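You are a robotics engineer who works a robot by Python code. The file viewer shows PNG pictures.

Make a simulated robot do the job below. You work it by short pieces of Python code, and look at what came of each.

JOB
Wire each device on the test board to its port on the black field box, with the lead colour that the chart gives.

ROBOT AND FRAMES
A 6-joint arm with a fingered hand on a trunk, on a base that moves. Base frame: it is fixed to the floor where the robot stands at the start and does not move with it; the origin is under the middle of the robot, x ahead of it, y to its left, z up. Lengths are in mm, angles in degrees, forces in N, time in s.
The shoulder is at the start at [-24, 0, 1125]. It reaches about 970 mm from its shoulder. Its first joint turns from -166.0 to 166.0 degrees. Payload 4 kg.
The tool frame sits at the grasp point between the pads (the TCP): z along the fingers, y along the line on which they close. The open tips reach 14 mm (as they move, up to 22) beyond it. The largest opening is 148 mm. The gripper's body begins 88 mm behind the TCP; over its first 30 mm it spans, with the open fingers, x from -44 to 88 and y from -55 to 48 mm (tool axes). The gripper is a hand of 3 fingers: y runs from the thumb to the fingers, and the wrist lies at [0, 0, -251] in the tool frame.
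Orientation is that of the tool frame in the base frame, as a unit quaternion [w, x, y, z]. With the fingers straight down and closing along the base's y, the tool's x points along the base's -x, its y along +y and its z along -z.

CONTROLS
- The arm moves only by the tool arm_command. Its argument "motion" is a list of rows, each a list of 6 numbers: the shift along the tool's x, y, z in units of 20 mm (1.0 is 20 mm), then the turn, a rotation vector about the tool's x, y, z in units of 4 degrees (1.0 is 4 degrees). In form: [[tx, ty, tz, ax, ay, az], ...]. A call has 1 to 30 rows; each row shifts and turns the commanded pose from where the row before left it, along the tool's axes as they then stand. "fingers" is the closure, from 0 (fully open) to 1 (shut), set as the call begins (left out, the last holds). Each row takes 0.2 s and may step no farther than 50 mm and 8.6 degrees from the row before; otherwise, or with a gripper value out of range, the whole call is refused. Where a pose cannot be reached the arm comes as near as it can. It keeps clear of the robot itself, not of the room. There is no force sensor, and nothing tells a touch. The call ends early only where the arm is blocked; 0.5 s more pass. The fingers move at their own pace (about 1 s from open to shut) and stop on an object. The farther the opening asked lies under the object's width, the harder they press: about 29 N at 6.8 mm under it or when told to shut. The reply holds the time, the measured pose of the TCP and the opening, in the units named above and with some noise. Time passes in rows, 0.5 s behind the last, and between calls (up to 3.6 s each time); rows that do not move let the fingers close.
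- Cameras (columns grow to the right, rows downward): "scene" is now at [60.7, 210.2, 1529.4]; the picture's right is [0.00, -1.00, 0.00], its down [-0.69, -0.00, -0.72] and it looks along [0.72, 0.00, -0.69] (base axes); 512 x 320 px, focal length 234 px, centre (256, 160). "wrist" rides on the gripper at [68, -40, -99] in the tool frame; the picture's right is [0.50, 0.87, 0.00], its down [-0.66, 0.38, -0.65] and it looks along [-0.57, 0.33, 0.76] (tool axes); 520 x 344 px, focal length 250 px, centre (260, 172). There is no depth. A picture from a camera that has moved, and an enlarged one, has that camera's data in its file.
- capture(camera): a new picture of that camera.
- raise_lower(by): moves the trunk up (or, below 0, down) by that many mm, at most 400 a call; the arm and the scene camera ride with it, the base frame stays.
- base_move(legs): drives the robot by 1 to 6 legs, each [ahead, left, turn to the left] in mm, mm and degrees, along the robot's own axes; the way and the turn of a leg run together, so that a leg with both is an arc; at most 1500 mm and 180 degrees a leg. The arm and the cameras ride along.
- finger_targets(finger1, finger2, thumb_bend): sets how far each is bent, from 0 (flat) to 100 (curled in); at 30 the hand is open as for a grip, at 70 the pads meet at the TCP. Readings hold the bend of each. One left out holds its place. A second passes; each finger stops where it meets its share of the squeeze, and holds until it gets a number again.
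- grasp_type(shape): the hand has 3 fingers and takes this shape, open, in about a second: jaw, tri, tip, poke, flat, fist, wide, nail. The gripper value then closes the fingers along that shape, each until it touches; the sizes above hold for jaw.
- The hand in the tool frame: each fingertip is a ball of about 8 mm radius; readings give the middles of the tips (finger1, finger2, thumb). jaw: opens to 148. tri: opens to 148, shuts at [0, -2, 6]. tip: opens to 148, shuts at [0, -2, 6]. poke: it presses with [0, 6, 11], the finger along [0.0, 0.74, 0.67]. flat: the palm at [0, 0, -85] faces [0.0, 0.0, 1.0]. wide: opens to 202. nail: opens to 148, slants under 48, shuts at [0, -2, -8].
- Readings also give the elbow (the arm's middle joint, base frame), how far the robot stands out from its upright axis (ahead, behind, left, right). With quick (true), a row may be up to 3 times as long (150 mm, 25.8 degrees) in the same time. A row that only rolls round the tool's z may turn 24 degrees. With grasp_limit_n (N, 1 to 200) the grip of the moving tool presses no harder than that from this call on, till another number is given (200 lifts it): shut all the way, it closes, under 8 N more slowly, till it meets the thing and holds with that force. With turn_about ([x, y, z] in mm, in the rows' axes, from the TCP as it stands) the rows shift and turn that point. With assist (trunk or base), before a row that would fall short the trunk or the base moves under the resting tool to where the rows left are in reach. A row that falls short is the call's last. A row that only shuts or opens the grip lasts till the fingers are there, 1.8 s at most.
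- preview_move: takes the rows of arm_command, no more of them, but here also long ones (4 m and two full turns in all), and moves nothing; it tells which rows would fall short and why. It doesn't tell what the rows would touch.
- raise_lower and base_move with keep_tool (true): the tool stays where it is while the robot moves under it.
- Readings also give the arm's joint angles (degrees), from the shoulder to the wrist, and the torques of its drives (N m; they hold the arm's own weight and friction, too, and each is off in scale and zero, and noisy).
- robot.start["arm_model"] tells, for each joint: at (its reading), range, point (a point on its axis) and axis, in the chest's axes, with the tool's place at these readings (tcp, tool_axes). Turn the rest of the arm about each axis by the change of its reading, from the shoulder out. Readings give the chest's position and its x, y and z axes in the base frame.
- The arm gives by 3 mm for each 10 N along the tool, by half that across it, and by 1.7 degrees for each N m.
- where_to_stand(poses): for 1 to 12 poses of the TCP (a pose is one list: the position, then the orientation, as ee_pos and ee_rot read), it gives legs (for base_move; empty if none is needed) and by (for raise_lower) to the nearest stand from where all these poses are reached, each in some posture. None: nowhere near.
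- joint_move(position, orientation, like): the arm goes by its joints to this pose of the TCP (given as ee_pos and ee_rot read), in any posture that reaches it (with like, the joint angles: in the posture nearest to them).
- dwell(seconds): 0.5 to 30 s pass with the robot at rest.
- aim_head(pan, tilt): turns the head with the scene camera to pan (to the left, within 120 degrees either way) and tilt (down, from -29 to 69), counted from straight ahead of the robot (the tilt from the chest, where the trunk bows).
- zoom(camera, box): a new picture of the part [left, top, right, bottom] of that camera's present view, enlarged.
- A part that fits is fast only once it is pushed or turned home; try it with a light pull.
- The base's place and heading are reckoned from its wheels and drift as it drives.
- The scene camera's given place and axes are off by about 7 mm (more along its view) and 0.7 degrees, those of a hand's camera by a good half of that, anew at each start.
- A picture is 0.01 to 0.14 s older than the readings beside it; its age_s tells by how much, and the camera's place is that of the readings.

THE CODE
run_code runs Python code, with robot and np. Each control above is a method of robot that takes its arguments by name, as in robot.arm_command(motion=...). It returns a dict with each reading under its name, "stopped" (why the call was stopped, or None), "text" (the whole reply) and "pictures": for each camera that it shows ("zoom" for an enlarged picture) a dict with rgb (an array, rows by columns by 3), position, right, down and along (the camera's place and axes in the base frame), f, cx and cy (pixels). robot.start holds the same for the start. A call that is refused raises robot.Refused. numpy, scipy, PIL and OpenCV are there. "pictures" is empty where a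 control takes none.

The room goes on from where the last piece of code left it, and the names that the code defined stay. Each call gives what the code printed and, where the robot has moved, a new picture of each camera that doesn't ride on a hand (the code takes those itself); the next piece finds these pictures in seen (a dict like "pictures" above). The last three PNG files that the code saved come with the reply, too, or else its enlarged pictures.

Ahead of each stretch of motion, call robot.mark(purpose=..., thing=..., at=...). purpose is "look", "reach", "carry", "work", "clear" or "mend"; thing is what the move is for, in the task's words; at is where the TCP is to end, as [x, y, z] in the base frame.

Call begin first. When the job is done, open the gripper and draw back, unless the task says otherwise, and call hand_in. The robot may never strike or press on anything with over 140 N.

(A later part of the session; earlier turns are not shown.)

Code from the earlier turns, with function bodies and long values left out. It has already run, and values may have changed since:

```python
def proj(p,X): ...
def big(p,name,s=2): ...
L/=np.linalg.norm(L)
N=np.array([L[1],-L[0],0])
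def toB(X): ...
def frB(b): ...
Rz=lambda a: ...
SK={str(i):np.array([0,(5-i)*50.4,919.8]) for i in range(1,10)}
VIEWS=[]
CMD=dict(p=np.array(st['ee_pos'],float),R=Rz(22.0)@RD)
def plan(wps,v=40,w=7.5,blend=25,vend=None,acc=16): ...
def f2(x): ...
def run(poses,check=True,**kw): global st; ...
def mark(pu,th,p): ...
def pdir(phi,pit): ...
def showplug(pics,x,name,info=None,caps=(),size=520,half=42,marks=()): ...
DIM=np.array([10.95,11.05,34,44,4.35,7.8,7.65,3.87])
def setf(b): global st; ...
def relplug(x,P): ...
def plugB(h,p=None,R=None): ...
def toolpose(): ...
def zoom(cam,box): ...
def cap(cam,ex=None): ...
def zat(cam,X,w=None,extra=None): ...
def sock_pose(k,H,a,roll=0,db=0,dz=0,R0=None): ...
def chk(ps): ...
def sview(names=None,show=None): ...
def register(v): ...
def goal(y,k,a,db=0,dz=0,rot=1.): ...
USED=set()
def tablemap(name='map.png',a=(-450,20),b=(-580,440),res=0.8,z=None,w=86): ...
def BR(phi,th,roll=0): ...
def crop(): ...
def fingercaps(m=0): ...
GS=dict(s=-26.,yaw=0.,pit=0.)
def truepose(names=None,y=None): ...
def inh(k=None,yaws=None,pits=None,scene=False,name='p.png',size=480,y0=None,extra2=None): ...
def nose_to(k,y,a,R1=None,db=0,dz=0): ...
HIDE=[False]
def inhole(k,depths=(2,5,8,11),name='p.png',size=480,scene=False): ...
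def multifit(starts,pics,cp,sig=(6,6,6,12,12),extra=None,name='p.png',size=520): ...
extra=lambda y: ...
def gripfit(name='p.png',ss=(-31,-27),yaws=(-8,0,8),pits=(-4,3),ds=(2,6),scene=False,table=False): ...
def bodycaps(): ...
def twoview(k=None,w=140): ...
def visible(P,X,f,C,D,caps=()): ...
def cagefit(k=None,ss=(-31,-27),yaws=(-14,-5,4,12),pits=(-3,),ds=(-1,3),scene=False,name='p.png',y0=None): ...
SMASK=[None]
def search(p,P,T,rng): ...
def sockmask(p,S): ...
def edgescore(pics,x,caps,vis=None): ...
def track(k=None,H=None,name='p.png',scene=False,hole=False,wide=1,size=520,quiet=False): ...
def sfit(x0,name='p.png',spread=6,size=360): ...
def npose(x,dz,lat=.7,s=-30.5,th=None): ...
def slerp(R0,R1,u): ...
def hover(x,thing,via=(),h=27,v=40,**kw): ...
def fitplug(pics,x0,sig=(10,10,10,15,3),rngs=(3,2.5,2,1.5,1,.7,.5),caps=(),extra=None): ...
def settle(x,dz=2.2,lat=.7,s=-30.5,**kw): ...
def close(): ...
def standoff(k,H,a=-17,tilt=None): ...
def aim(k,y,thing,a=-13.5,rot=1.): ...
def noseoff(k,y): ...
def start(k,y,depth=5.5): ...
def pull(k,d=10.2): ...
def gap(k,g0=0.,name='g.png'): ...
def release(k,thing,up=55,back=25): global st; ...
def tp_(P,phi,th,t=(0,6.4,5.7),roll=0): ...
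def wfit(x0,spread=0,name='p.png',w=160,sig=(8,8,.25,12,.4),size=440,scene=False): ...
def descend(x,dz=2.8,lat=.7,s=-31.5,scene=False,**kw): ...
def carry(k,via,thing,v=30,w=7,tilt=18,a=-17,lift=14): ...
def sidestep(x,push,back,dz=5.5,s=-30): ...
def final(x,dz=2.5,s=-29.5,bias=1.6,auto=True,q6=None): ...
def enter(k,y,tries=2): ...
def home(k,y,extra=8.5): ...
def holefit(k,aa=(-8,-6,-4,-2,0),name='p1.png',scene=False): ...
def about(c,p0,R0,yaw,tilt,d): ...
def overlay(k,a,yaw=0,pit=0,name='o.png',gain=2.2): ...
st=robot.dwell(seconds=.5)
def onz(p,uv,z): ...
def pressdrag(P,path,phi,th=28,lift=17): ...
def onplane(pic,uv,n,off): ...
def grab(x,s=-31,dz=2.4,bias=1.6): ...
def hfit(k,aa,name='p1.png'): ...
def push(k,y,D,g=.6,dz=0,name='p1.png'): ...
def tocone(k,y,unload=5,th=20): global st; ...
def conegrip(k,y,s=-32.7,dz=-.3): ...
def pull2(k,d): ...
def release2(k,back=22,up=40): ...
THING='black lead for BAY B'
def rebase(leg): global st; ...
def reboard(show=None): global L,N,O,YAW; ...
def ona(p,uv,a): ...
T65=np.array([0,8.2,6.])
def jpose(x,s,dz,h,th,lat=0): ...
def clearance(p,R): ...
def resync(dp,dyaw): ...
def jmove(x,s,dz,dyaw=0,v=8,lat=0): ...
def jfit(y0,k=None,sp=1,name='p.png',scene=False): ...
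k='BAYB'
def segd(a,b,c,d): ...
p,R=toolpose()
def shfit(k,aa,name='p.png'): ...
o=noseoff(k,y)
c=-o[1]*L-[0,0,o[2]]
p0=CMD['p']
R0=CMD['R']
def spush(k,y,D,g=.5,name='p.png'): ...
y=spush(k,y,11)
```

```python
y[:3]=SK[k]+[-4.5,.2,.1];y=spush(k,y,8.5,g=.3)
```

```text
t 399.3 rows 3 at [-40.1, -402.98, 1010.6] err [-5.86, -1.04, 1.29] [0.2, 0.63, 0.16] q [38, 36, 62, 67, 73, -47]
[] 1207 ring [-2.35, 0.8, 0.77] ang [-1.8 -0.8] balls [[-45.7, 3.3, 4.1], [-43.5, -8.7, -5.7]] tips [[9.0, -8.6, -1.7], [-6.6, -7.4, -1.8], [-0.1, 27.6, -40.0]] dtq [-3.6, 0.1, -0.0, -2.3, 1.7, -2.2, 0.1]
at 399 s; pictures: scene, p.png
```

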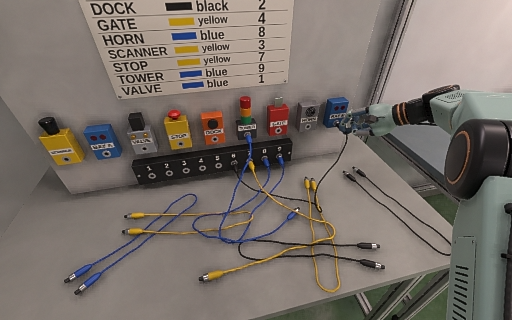

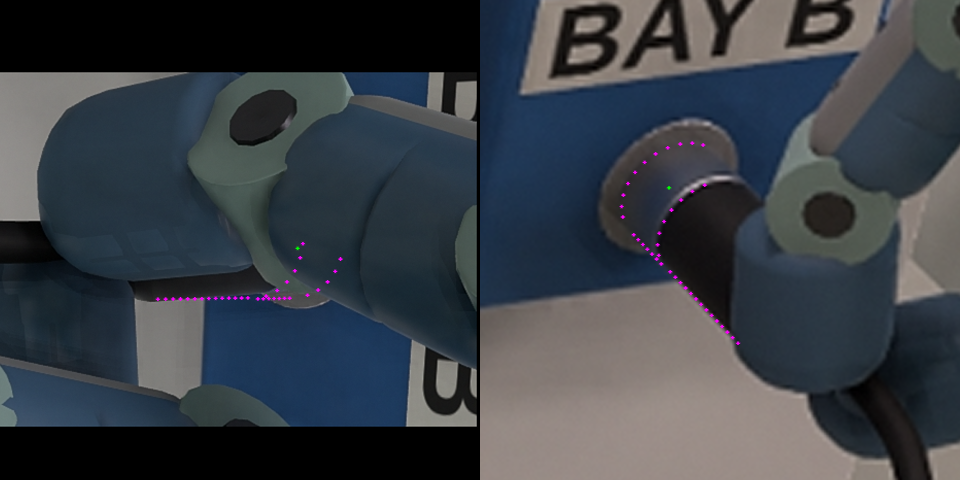

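```python
y[:3]=SK[k]+[-1.2,.2,.1];y=spush(k,y,3.5,g=.3);big(zat('scene',frB(SK[k])-8*N,43),'s.png',2)
```

```text
t 400.1 rows 2 at [-37.74, -404.89, 1010.2] err [-7.24, -2.14, 2.14] [0.11, 0.47, 0.2] q [38, 37, 61, 67, 73, -46]
[] 1254 ring [-1.04, 0.54, 0.68] ang [0.2 0.8] balls [[-47.2, 3.5, 6.4], [-45.6, -9.6, -3.6]] tips [[9.3, -10.4, -3.5], [-7.2, -8.9, -4.0], [-0.1, 27.6, -40.0]] dtq [-3.7, 0.4, -0.1, -3.1, 2.0, -2.9, 0.0]
at 400 s; pictures: scene, p.png, s.png
```

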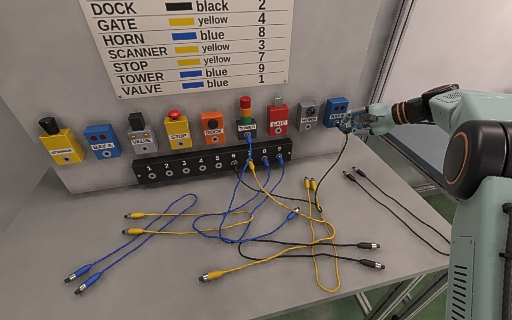

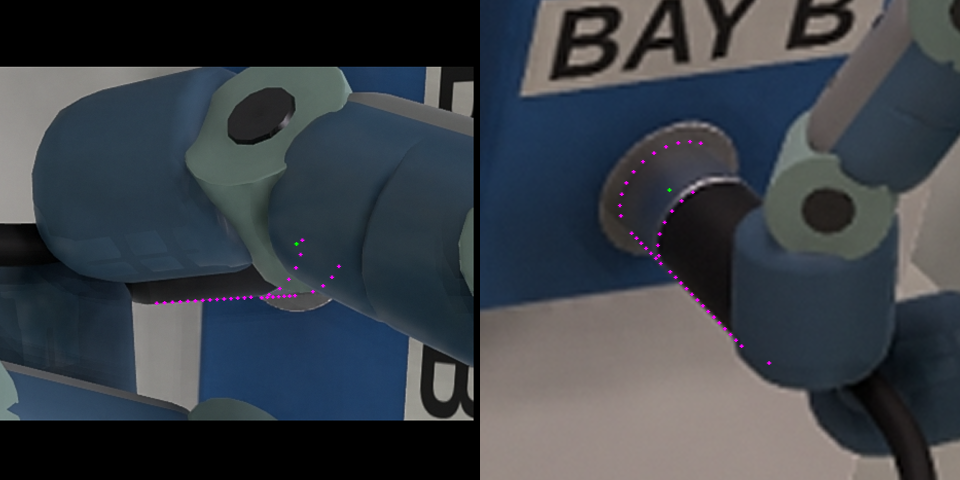

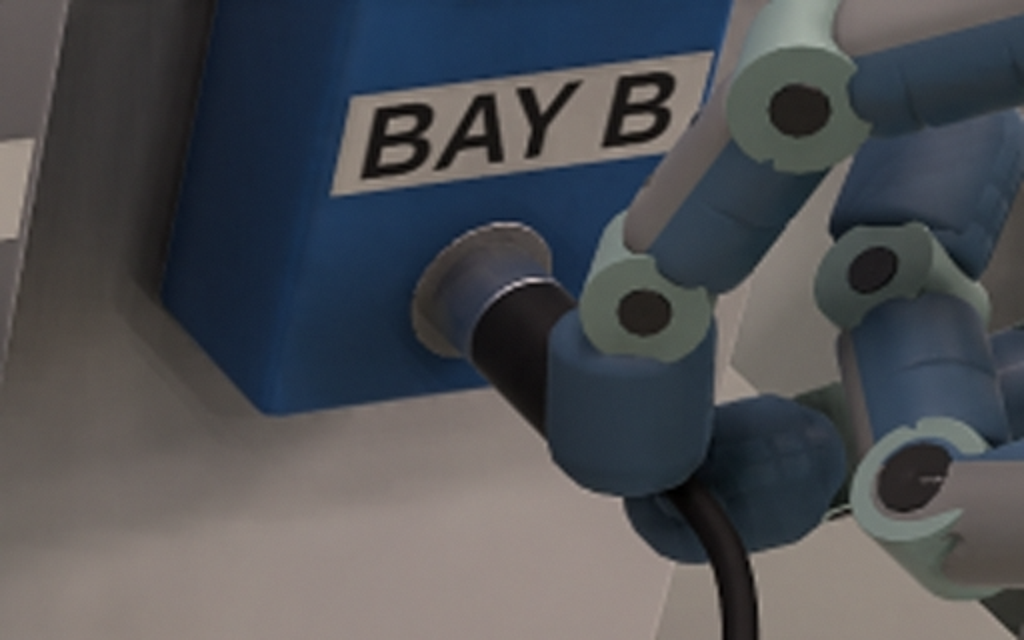

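```python
p0=CMD['p'];R0=CMD['R'];run([(p0-N*22*u,R0) for u in (.2,.5,.8,1)]);y=shfit(k,(-2,0))
```

```text
t 401.4 rows 4 at [-50.65, -403.49, 1008.5] err [2.97, -0.38, 0.03] [0.22, 0.23, -0.04] q [39, 34, 67, 68, 73, -49]
[] 1469 ring [-1.32, 0.48, 0.54] ang [ 0.2 -0. ] balls [[-48.4, 3.2, 5.9], [-47.4, -8.1, -4.8]] tips [[8.5, -0.4, 0.6], [-7.0, -0.5, 1.0], [-0.1, 28.3, -38.6]] dtq [1.8, 0.6, 0.1, 0.5, -1.0, 0.8, 0.0]
at 401 s; pictures: scene, p.png
```

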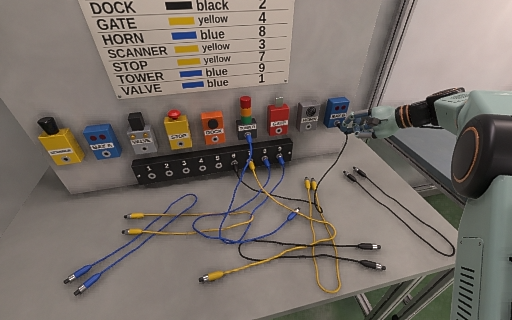

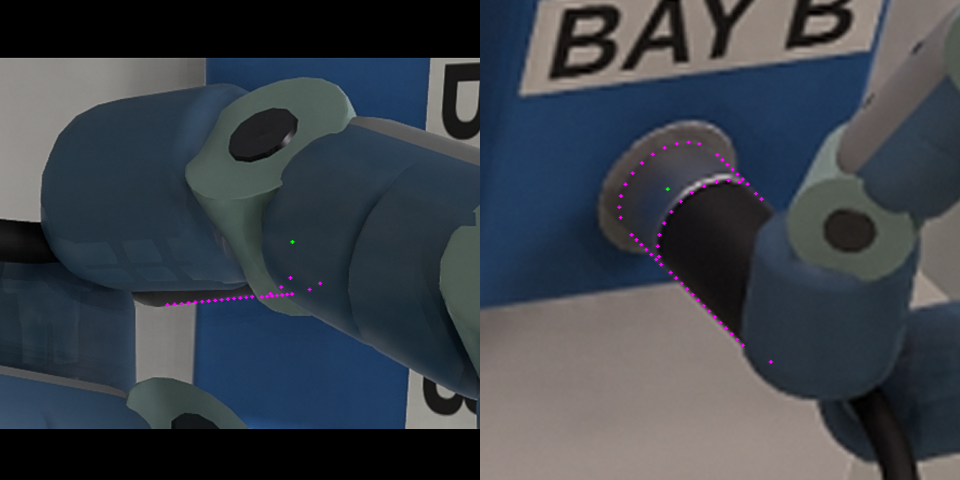

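```python
setf([63,63,None]);u=-CMD['R'][:,2];u=u-(u@N)*N;u/=np.linalg.norm(u);pg,Rg=tp_((-95,-385,1062),-5,22,T65);mark('clear',THING,pg)
run(plan([(CMD['p']+20*u-3*N,CMD['R']),(CMD['p']+38*u-16*N,slerp(CMD['R'],Rg,.3)),(pg,Rg)],v=25,w=7,blend=8,acc=9));USED.add(k)
tablemap('map.png',a=(-450,40),b=(-560,100),res=0.65,z=855);big(cap('wrist'),'w.png')
xa=sfit((-70,-283,-12),'p1.png');xb=sfit((-80,-300,-10),'p2.png')
```

```text
bend [63.0, 63.0, 100.0] tips [[18.3, 10.7, 5.4], [-19.3, 10.0, 4.8], [-0.1, 28.3, -38.6]] 
t 405.2 rows 10 at [-105.0, -384.26, 1063.5] err [0.03, -0.36, -0.31] [0.04, -0.08, -0.22] q [26, 16, 70, 14, 62, -23]
[-78.88, -277.11, 857.29, -9.61, -0.52] sc 844 62 64
[-85.41, -300.29, 857.3, -17.53, -0.49] sc 793 64 64
at 405 s; pictures: scene, w.png, p1.png, p2.png
```

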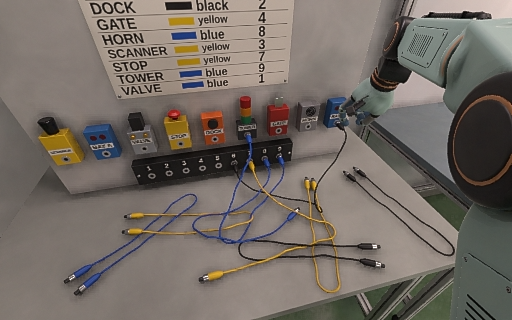

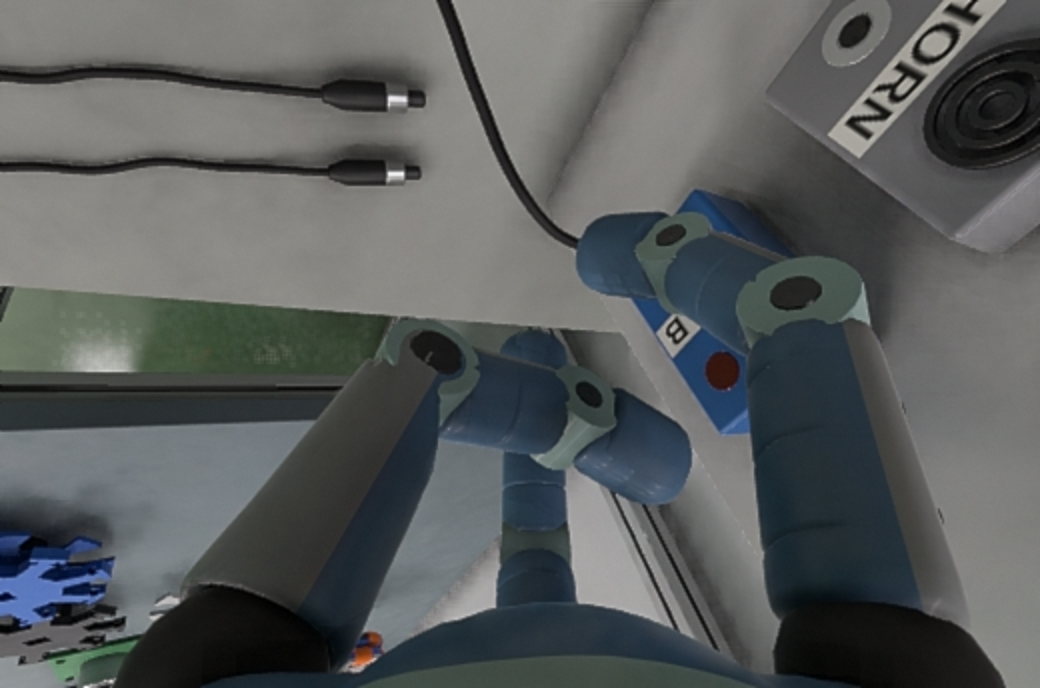

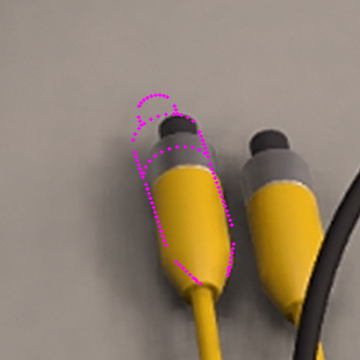

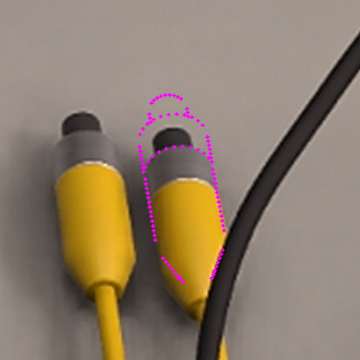

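```python
xa=sfit((-88,-278,-15),'p1.png',spread=4);xb=sfit((-95,-299,-13),'p2.png',spread=4)
tablemap('map.png',a=(-450,40),b=(-560,100),res=0.65,z=855)
```

```text
[-85.94, -278.26, 857.28, -17.35, -0.59] sc 2771 100 100
[-96.11, -296.72, 857.3, -15.41, -0.48] sc 2491 99 99
at 405 s; pictures: p1.png, p2.png, map.png
```

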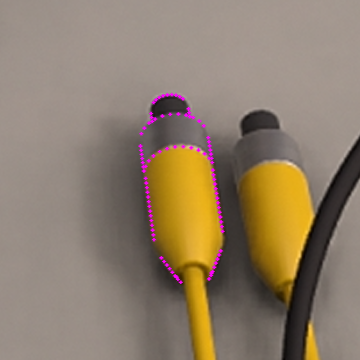

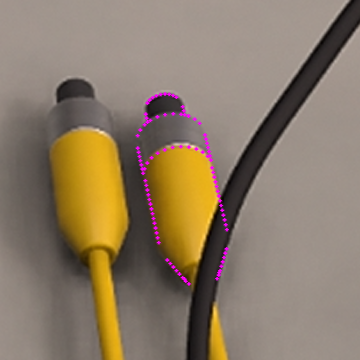

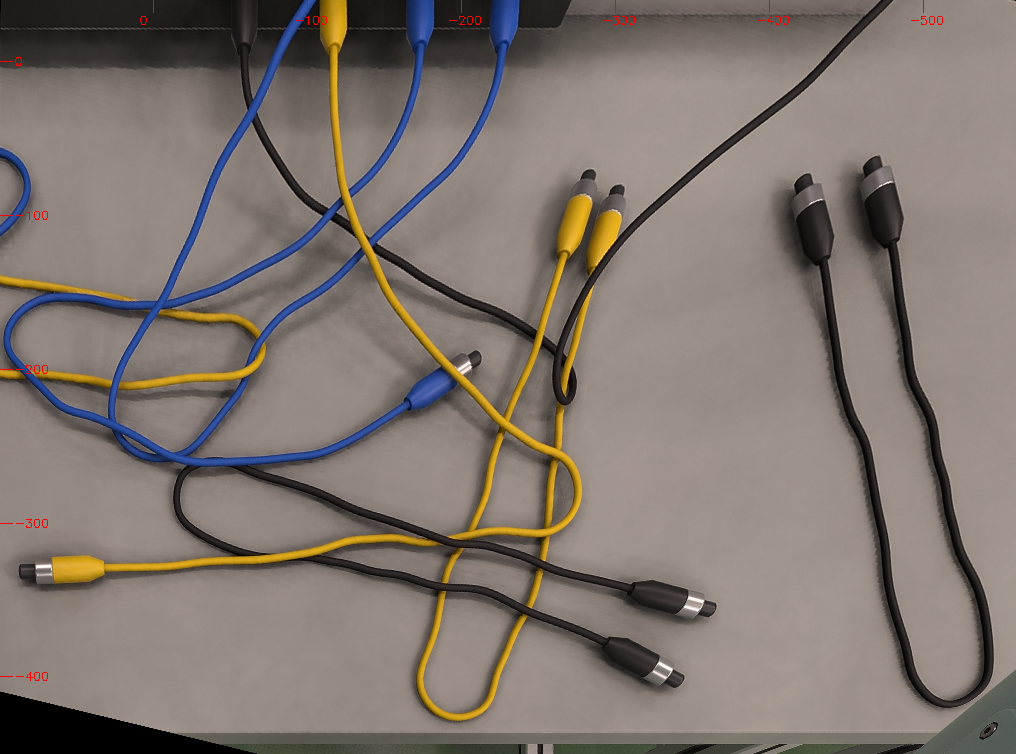

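```python
THING='yellow lead for port 4';x=xa.copy();T65=np.array([0,7.3,6.]);setf([66,66,None])
pg,Rg=jpose(x,-43,2,x[3],22,lat=1);mark('reach',THING,pg)
ps=plan([tp_((-120,-290,1060),-12,22,T65),tp_((-125,-205,1030),-17,22,T65),tp_((-122,-200,935),-17,22,T65),tp_((-126,-255,895),-17,22,T65),(pg+[0,0,17],Rg)],v=30,blend=20);chk(ps)
run(ps);x=wfit(x,spread=1.5);big(cap('wrist'),'w.png');big(zoom('scene',[250,110,410,230]),'s.png',2)
```

```text
bend [66.0, 66.0, 100.0] tips [[13.9, 7.2, 6.2], [-13.5, 7.2, 6.4], [-0.2, 28.9, -39.7]] 
q min [1, 5, 72, -9, 28, -22, 0] max [24, 15, 104, 13, 61, 22, 0]
t 409.6 rows 15 at [-135.74, -261.91, 876.5] err [0.28, -0.33, -1.53] [0.26, -0.03, 0.14] q [9, 15, 104, -3, 28, 12]
[-86.58, -277.27, 857.31, -17.7, -0.54] sc 653 inl 24/24 [] balls [[-42.0, 13.7, 16.9], [-41.7, -13.7, 16.6]] hand-cmd [0.3, -0.3, -1.5] tq [-16.93, -7.69, -0.39]
at 417 s; pictures: scene, p.png, w.png, s.png
```

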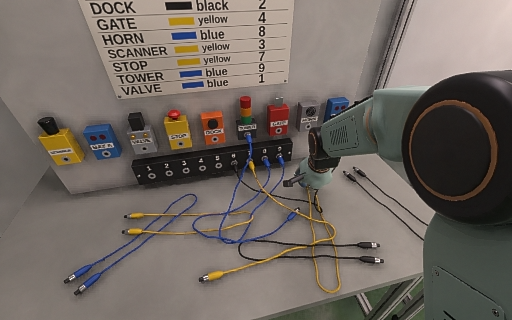

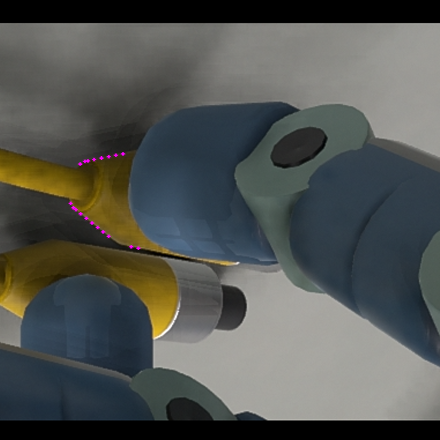

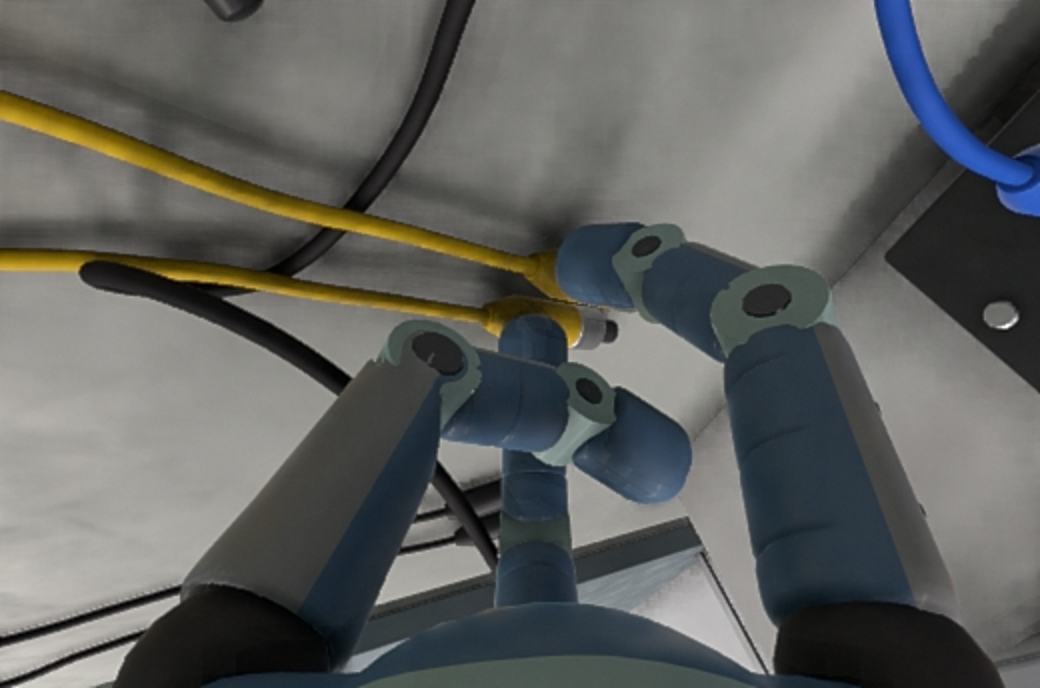

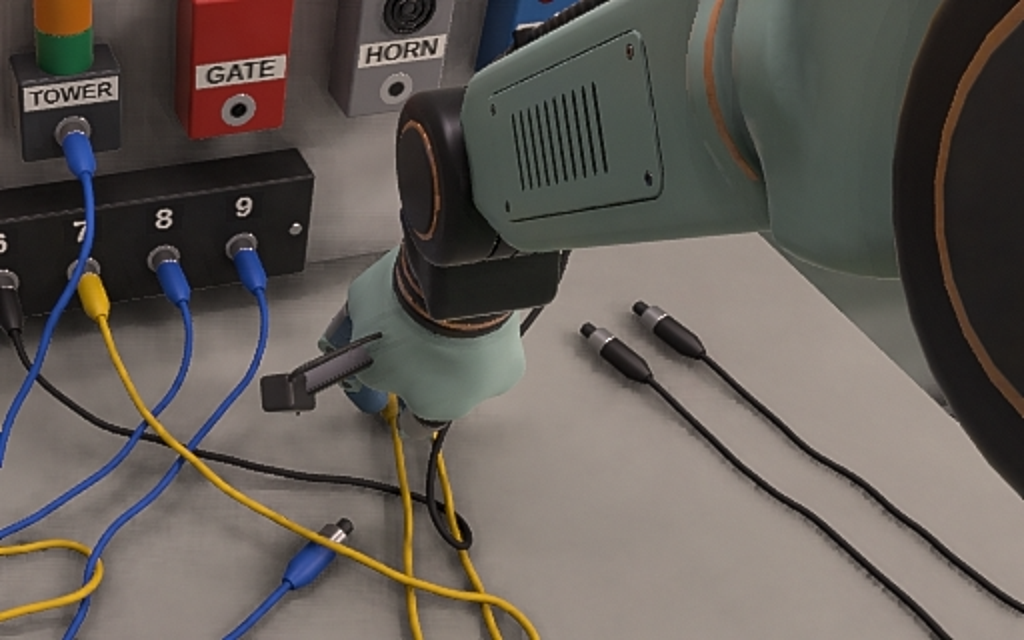

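```python
q6=np.array(st['joint torques']);x=jmove(x,-43.5,2.6,0,lat=1.,v=7);print((np.array(st['joint torques'])-q6).round(2),st['fingertips']);big(cap('wrist'),'w.png')
```

```text
t 418.3 rows 3 at [-135.09, -260.56, 865.0] err [1.7, -0.2, 0.24] [0.18, 0.02, 0.21] q [8, 16, 105, -4, 26, 12]
[-85.04, -276.09, 857.18, -13.45, -0.7] sc 1110 inl 36/37 [] balls [[-42.2, 16.8, 4.5], [-43.2, -10.0, 4.4]] hand-cmd [1.7, -0.2, 0.2] tq [-16.32, -7.38, -0.29]
[ 0.2  0.6 -0.1  0.3  0.1  0.1 -0. ] [[13.9, 7.2, 6.2], [-12.9, 7.9, 6.5], [-0.6, 28.9, -38.4]]
at 419 s; pictures: scene, p.png, w.png
```

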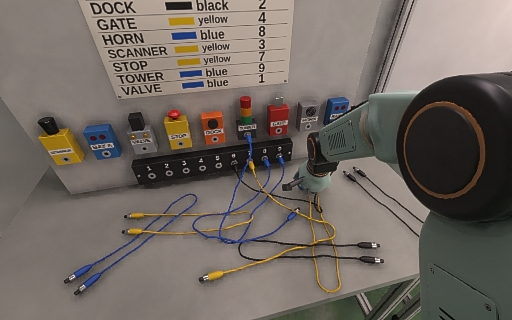

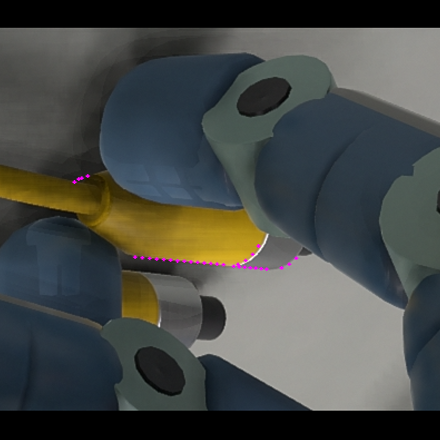

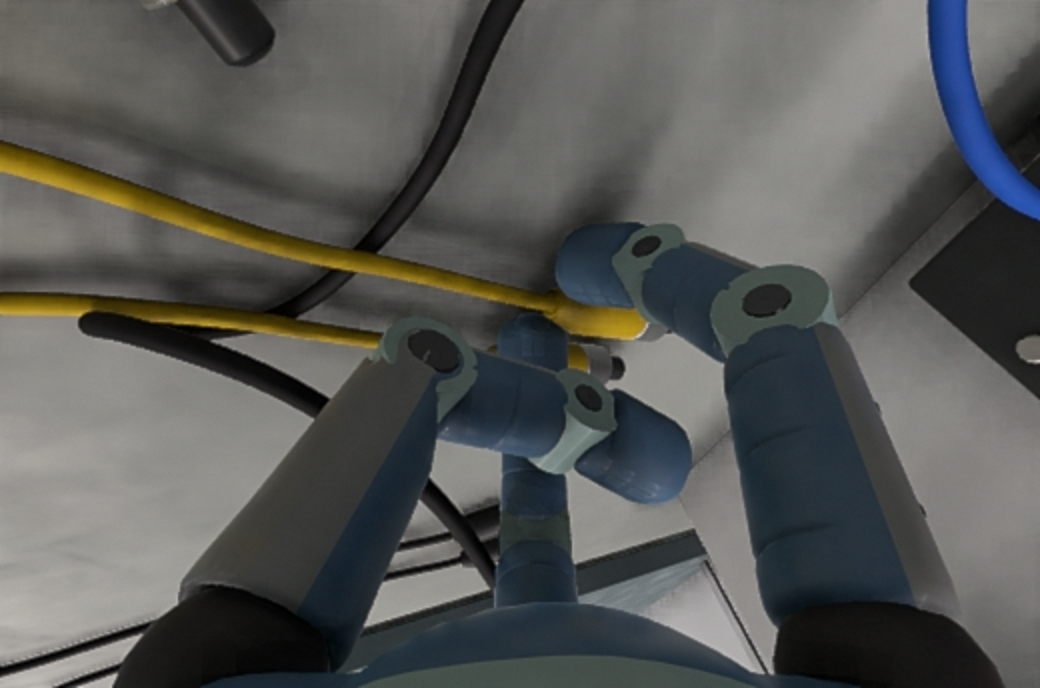

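```python
def jclose(x,lat=0,dz=2.,s=-43.3,force=False):
    B=GS['balls'];q6=np.array(st['joint torques']);d=(s-B[:,0].mean())*pdir(x[3],0)+(lat-B[:,1].mean())*pdir(x[3]+90,0)+[0,0,dz-B[:,2].mean()]
    if np.linalg.norm(d)>.8: run([(CMD['p']+d,CMD['R'])]);x=wfit(x)
    B=GS['balls'];dq=np.array(st['joint torques'])-q6;print(dq.round(2))
    if force or (B[:,2].mean()<2.9 and abs(B[:,1].mean())<2 and -46<B[:,0].mean()<-41 and dq[1]<1.8):
        setf([100,100,None]);print((np.array(st['joint torques'])-q6).round(2));return jfit(np.r_[x[:4],-2],sp=.7),True
    return x,False
y,ok=jclose(x,lat=1);print(ok);big(cap('wrist'),'w.png')
```

```text
t 419.6 rows 1 at [-137.99, -263.49, 862.4] err [-0.01, -0.35, 0.42] [0.2, 0.09, 0.15] q [9, 16, 105, -4, 26, 12]
[-83.95, -277.64, 857.24, -14.28, -0.73] sc 1144 inl 34/38 [] balls [[-46.0, 14.4, 2.1], [-48.0, -12.9, 3.1]] hand-cmd [-0.0, -0.3, 0.4] tq [-16.57, -6.82, -0.2]
[-0.4 -0.2 -0.1  0.6 -0.1  0.1  0.1]
False
at 420 s; pictures: scene, p.png, w.png
```

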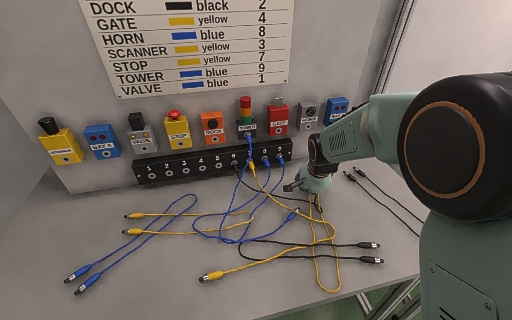

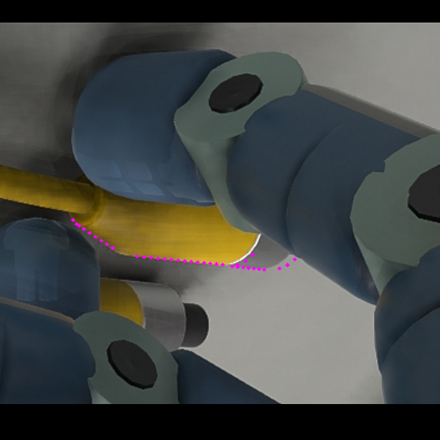

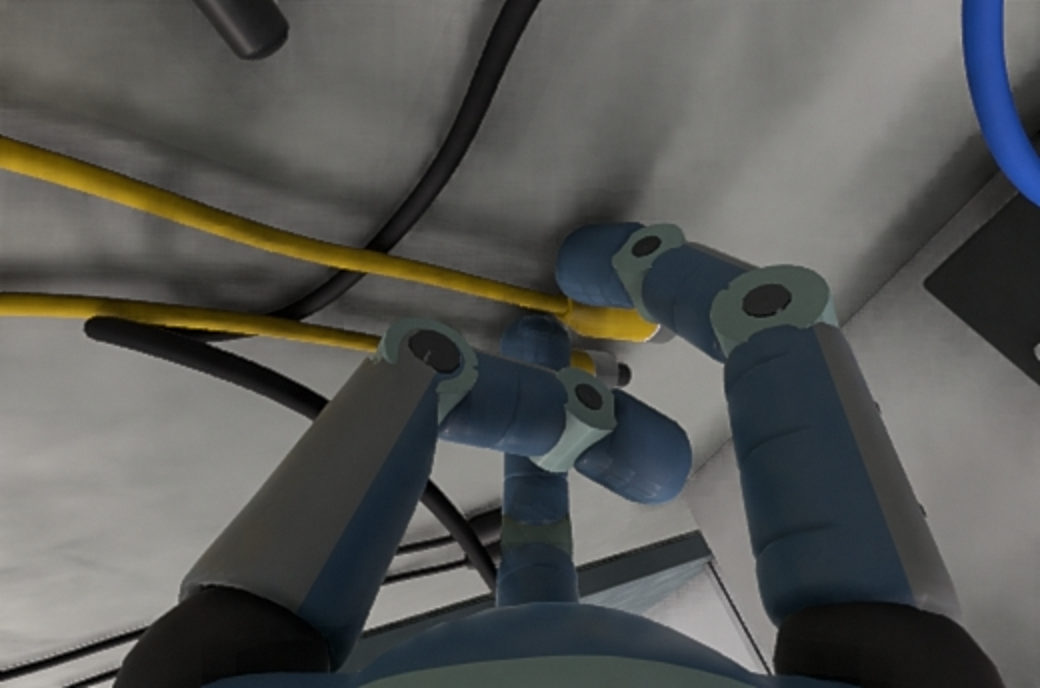

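```python
q6=np.array(st['joint torques']);run([(CMD['p']+2.6*pdir(-16,0)-[0,0,.4],CMD['R'])]);print((np.array(st['joint torques'])-q6).round(2))
setf([100,100,None]);print((np.array(st['joint torques'])-q6).round(2));y=jfit(np.r_[x[:3],-16,-2],sp=.7);big(cap('wrist'),'w.png')
```

```text
t 420.3 rows 1 at [-136.19, -264.1, 862.9] err [-0.07, -0.96, 1.41] [0.21, 0.03, 0.15] q [9, 16, 104, -4, 26, 12]
[ 0.2  1.4  0.1  0.1  0.1 -0.2 -0.1]
bend [69.0, 74.0, 100.0] tips [[10.6, 5.1, 5.3], [-4.2, -3.2, -0.2], [0.1, 27.2, -40.9]] 
[ 0.1  1.7  0.2  1.4  0.   0.4 -0.1]
[] sc 1122 inl 44/44 balls [[-37.1, 9.2, -1.0], [-44.9, -6.7, 0.6]] in hand: yaw -7.6 tilt 24.5 | ang [-24.8, -2.5] [-94.18, -280.12, 860.11]
at 423 s; pictures: scene, p.png, w.png
```

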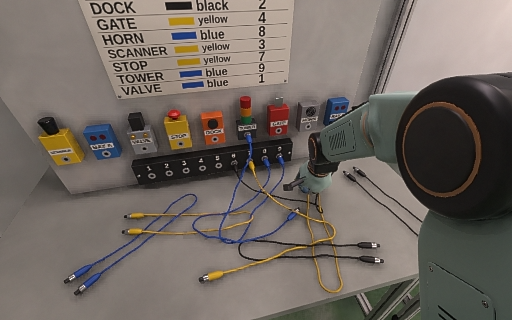

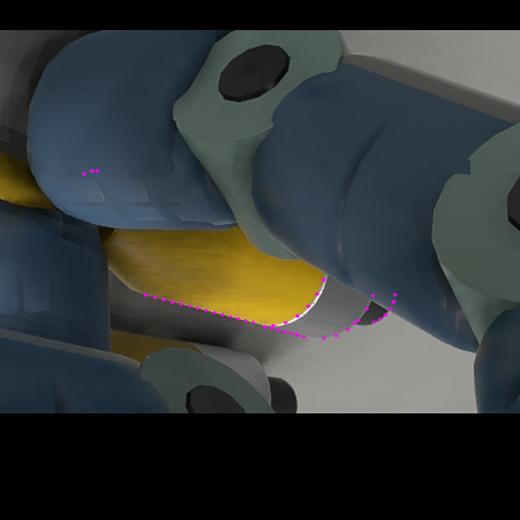

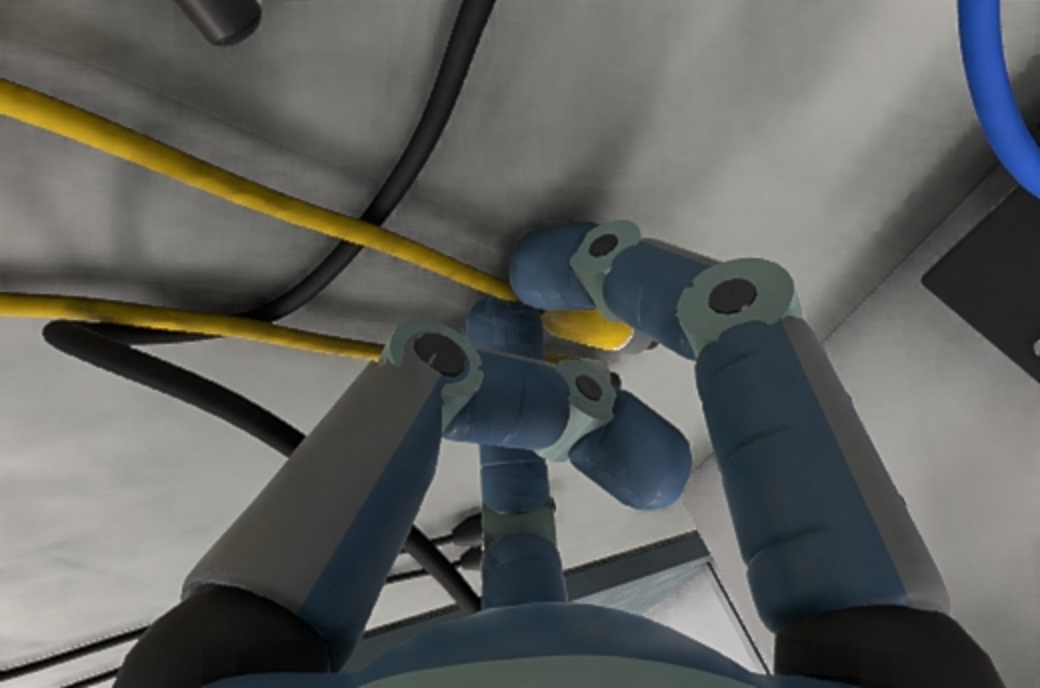

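```python
k='4';mark('carry',THING,frB(SK[k]+[-62,0,0]));run(plan([(CMD['p']+[0,0,20]+4*L,CMD['R'])],v=9));print(st['fingertips']);p,R=toolpose();y=jfit(plugB(GS['H'],p,R),sp=.7);big(cap('wrist'),'w.png')
```

```text
t 424.1 rows 3 at [-135.78, -261.47, 882.6] err [-0.0, -2.04, 0.64] [0.21, 0.03, 0.18] q [8, 15, 104, -3, 29, 12]
[[9.3, -4.9, 2.9], [-7.5, -5.9, 0.3], [0.1, 27.2, -40.9]]
[] sc 1101 inl 39/40 balls [[-47.3, 7.9, -1.4], [-46.2, -8.9, 1.0]] in hand: yaw -11.8 tilt 36.8 | ang [-29.3, -14.7] [-99.42, -280.89, 867.62]
at 424 s; pictures: scene, p.png, w.png
```

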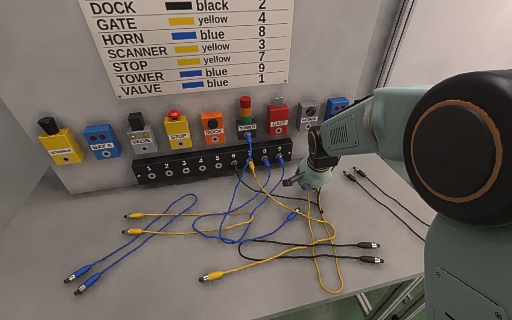

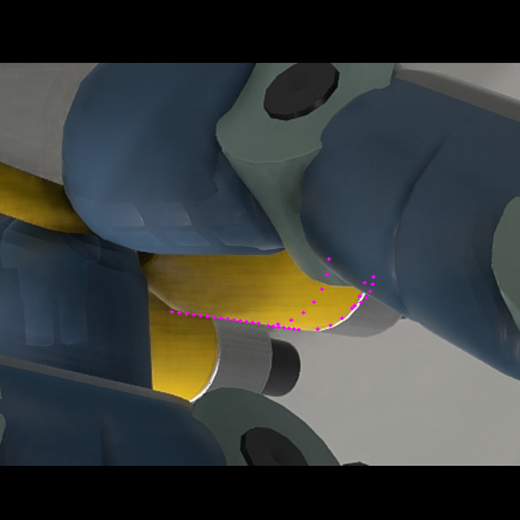

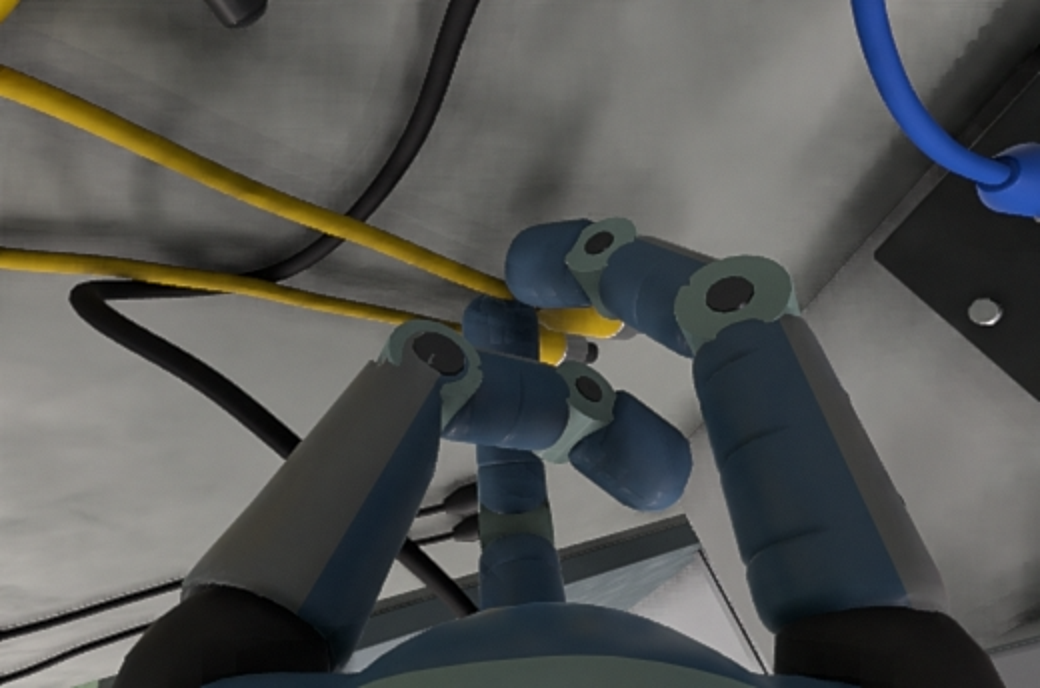

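```python
def colscore(pic,y,cp):
    """body colour along the visible top line against ring colour: rewards the right boundary"""
    X=frB(y[:3]);f=pdir(*y[3:5]);c=pic['position']-X;c-=(c@f)*f;c/=np.linalg.norm(c);e=np.cross(f,c);im=np.asarray(pic['rgb']).astype(float);out=[]
    for s in (-8.5,-13.5):
        P=np.array([X+s*f+7.75*(np.cos(t)*c+np.sin(t)*e) for t in np.radians(np.arange(-70,71,10))]);ok=visible(P,X,f,pic['position'],DIM,cp);uv=proj(pic,P)[ok].astype(int)
        uv=uv[(uv[:,0]>=0)&(uv[:,0]<im.shape[1])&(uv[:,1]>=0)&(uv[:,1]<im.shape[0])];out.append(np.median(im[uv[:,1],uv[:,0]],0) if len(uv) else None)
    if out[0] is None or out[1] is None: return 0
    sat=lambda v:(v.max()-v.min())/(v.max()+15)
    return 300*(sat(out[1])-sat(out[0])) if 'black' not in THING else 300*np.clip((out[0].mean()-out[1].mean())/(out[0].mean()+15),-1,1)
def jfit(y0,k=None,sp=1,name='p.png',scene=False,ss=(-53,-49,-45,-41),s0=-46):
    p,R,ex,ks=truepose(None,y0);tp=p+np.array(st['fingertips'])@R.T;P=tp[:2].mean(0);exs=None
    if scene:
        n=len(VIEWS)
        if sview([q for q in SK if q not in USED and q!=k]): exs,_=register(VIEWS[-1])
        del VIEWS[n:]
    pics=[zat('wrist',P+20*pdir(*y0[3:5]),120,ex)]+([zat('scene',P+20*pdir(*y0[3:5]),56,exs)] if scene else []);cp=fingercaps(-1.5)+bodycaps()
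    def extra(y): q=relplug(y,P);return np.r_[(q[0]-s0)/5,q[1]/1.,(q[2]-1.)/1.8]
    S=[]
    for s in ss:
        for dy,dp in ((0,0),(8,0),(-8,0),(0,8),(0,-8),(-8,-8),(8,8)):
            h=y0[3]+dy*sp;pt=y0[4]+dp*sp;S.append(np.r_[toB(P-[0,0,1.]-s*pdir(h,pt)),h,pt])
    SMASK[0]=k
    try:
        C=[]
        for s in S:
            y,inf=fitplug(pics,s,sig=(6,6,6,10,10),caps=cp,rngs=(2.5,1.3,.7),extra=extra);C.append((edgescore(pics,y,cp)[0]-6*(extra(y)**2).sum()+colscore(pics[0],y,cp),y))
        C.sort(key=lambda c:-c[0]);y,inf=fitplug(pics,C[0][1],sig=(6,6,6,10,10),caps=cp,rngs=(.7,.5,.4),extra=extra);showplug(pics,y,name,caps=cp,size=520,half=34,marks=[frB(SK[k])] if k else ())
    finally: SMASK[0]=None
    f=pdir(*y[3:5])@R;GS.update(p=p,R=R,y=y,H=((frB(y[:3])-p)@R,f),s=relplug(y,P)[0])
    print(ks,'sc %d inl %d/%d'%(C[0][0],inf['inl'],inf['n']),'sd',inf['sd'].round(2).tolist(),'balls',relplug(y,tp[:2]).round(1).tolist(),'in hand: yaw %.1f tilt %.1f'%(np.degrees(np.arcsin(f[0])),np.degrees(np.arctan2(f[2],f[1]))),'| ang',np.round(y[3:],1).tolist(),*(('ring',f2(y[:3]-SK[k]),'nose',f2(noseoff(k,y))) if k else (f2(y[:3]),)));return y
y=jfit(np.r_[y[:3],-22,-5]);y=jfit(y,scene=True,name='p2.png')
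```

```text
[] sc 1310 inl 40/41 sd [0.86, 0.92, 0.74, 0.56, 0.59] balls [[-49.2, 8.3, -1.1], [-49.6, -8.6, 0.8]] in hand: yaw -6.0 tilt 30.9 | ang [-23.2, -8.9] [-94.23, -278.31, 871.73]
[] sc 1144 inl 41/42 sd [0.64, 0.69, 0.56, 0.51, 0.54] balls [[-48.9, 8.2, -1.3], [-49.3, -8.8, 0.7]] in hand: yaw -6.1 tilt 30.9 | ang [-23.3, -9.0] [-94.45, -278.07, 871.91]
at 424 s; pictures: p.png, p2.png
```

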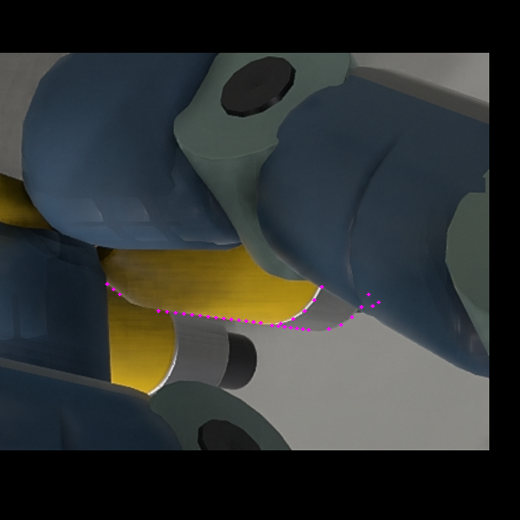

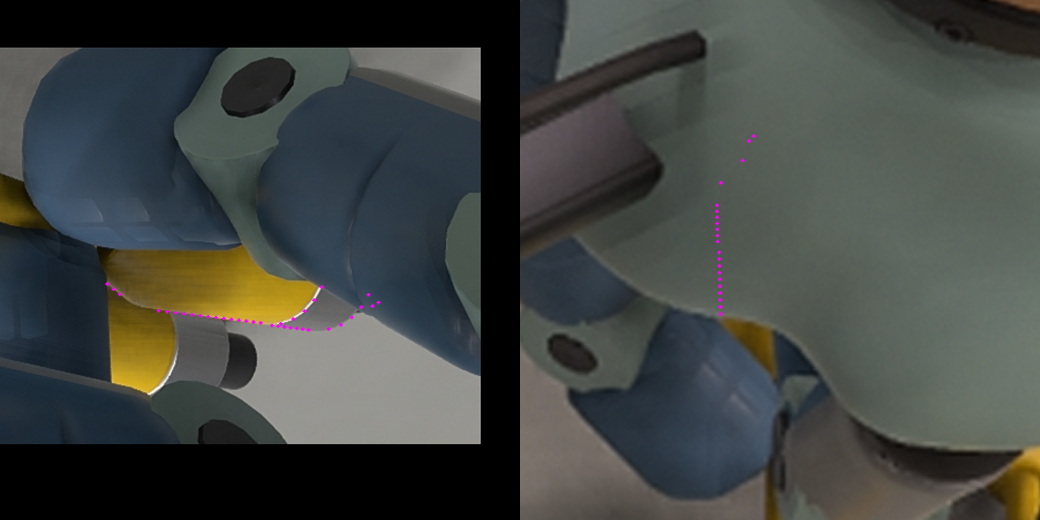

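```python
TJ=np.array(st['fingertips'])[:2].mean(0);H=GS['H']
ps=plan([tp_((-145,-215,935),-5,26,TJ),tp_((-185,-120,990),55,30,TJ),tp_((-180,20,985),68,31,TJ)],v=26,w=7,blend=22,vend=6);chk(ps);run(ps);print(st['fingertips'])
p,R=toolpose();y=jfit(plugB(H,p,R),sp=.6,s0=-49);y=jfit(y,scene=True,name='p2.png',sp=.4,s0=-49);tablemap('map.png',a=(-450,40),b=(-460,200),res=0.65,z=855)
```

```text
q min [-9, 3, 97, -3, 28, -81, 0] max [8, 13, 108, 35, 52, 11, 0]
t 428.4 rows 18 at [-178.18, 21.69, 990.9] err [-0.33, -1.5, 1.67] [-0.28, 0.36, -0.27] q [-9, 8, 97, 32, 51, -76]
[[9.3, -4.9, 2.9], [-6.4, -7.0, 0.5], [-0.2, 27.1, -41.6]]
['STOP:56', 'DOCK:55', 0.03] sc 1558 inl 47/47 sd [1.32, 1.02, 0.71, 0.37, 0.33] balls [[-48.9, 8.4, -0.0], [-49.1, -7.6, 0.9]] in hand: yaw -10.2 tilt 29.7 | ang [57.5, 0.9] [-155.01, 58.36, 987.43]
['STOP:56', 'DOCK:56', 0.03] sc 2713 inl 87/87 sd [0.11, 0.05, 0.08, 0.24, 0.26] balls [[-49.8, 8.0, -0.5], [-49.8, -8.0, 0.4]] in hand: yaw -11.0 tilt 30.6 | ang [56.7, 0.0] [-154.32, 58.88, 987.1]
at 429 s; pictures: scene, p.png, p2.png, map.png
```

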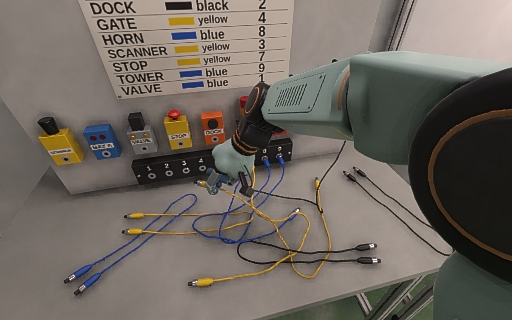

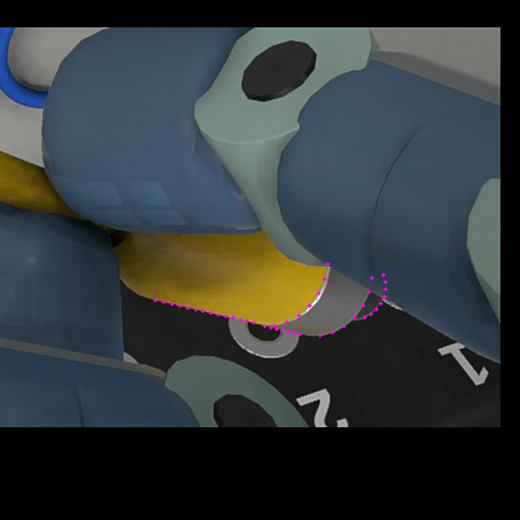

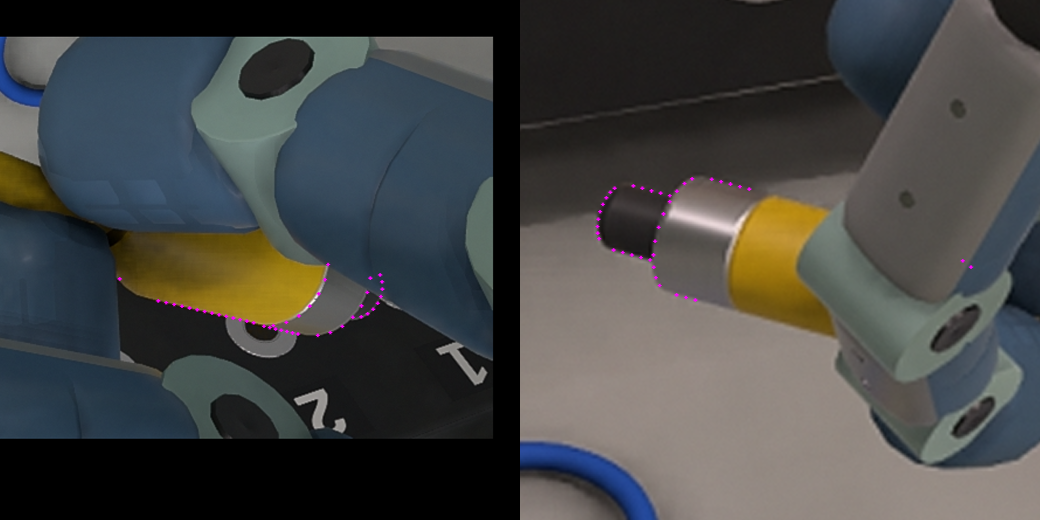

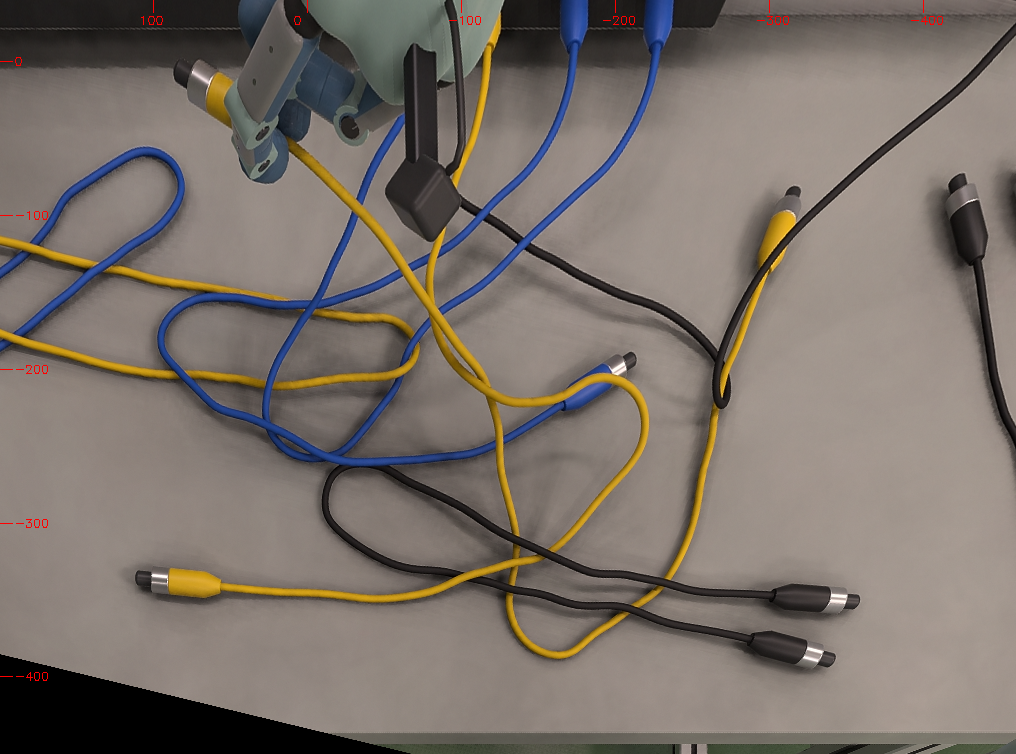

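```python
def jcarry(k,via,a=-18,v=24,w=7,**kw):
    H=GS['H'];TJ=np.array(st['fingertips'])[:2].mean(0);p1,R1=sock_pose(k,H,a,R0=BR(0,25));mark('carry',THING,p1)
    ps=plan([tp_(P,ph,th,TJ) for P,ph,th in via]+[(p1-10*N,R1),(p1,R1)],v=v,w=w,blend=18);chk(ps);run(ps);print(st['fingertips']);big(cap('wrist'),'w.png')
    p,R=toolpose();return jfit(plugB(H,p,R),k,sp=.7,ss=(GS['s']-2,GS['s']+2),s0=GS['s'],**kw)
y=jcarry(k,[((-150,88,950),58,31),((-102,62,912),22,31)])
```

```text
q min [-23, 9, 88, -21, 25, -75, 0] max [-11, 24, 97, 32, 49, 25, 0]
t 431.7 rows 12 at [-63.47, 49.79, 908.8] err [0.29, -1.81, 0.74] [0.15, 0.1, 0.01] q [-22, 24, 87, -20, 30, 24]
[[9.4, -5.0, 1.3], [-6.4, -7.0, 0.5], [-0.3, 27.6, -39.3]]
['2:48', '3:41', 0.04] sc 1196 inl 36/36 sd [1.28, 0.46, 0.61, 0.63, 0.66] balls [[-49.0, 8.0, 0.6], [-49.8, -7.9, 0.5]] in hand: yaw -4.7 tilt 31.4 | ang [6.3, -1.0] ring [-19.96, 2.8, 0.37] nose [-9.03, 4.01, 0.18]
at 433 s; pictures: scene, w.png, p.png
```

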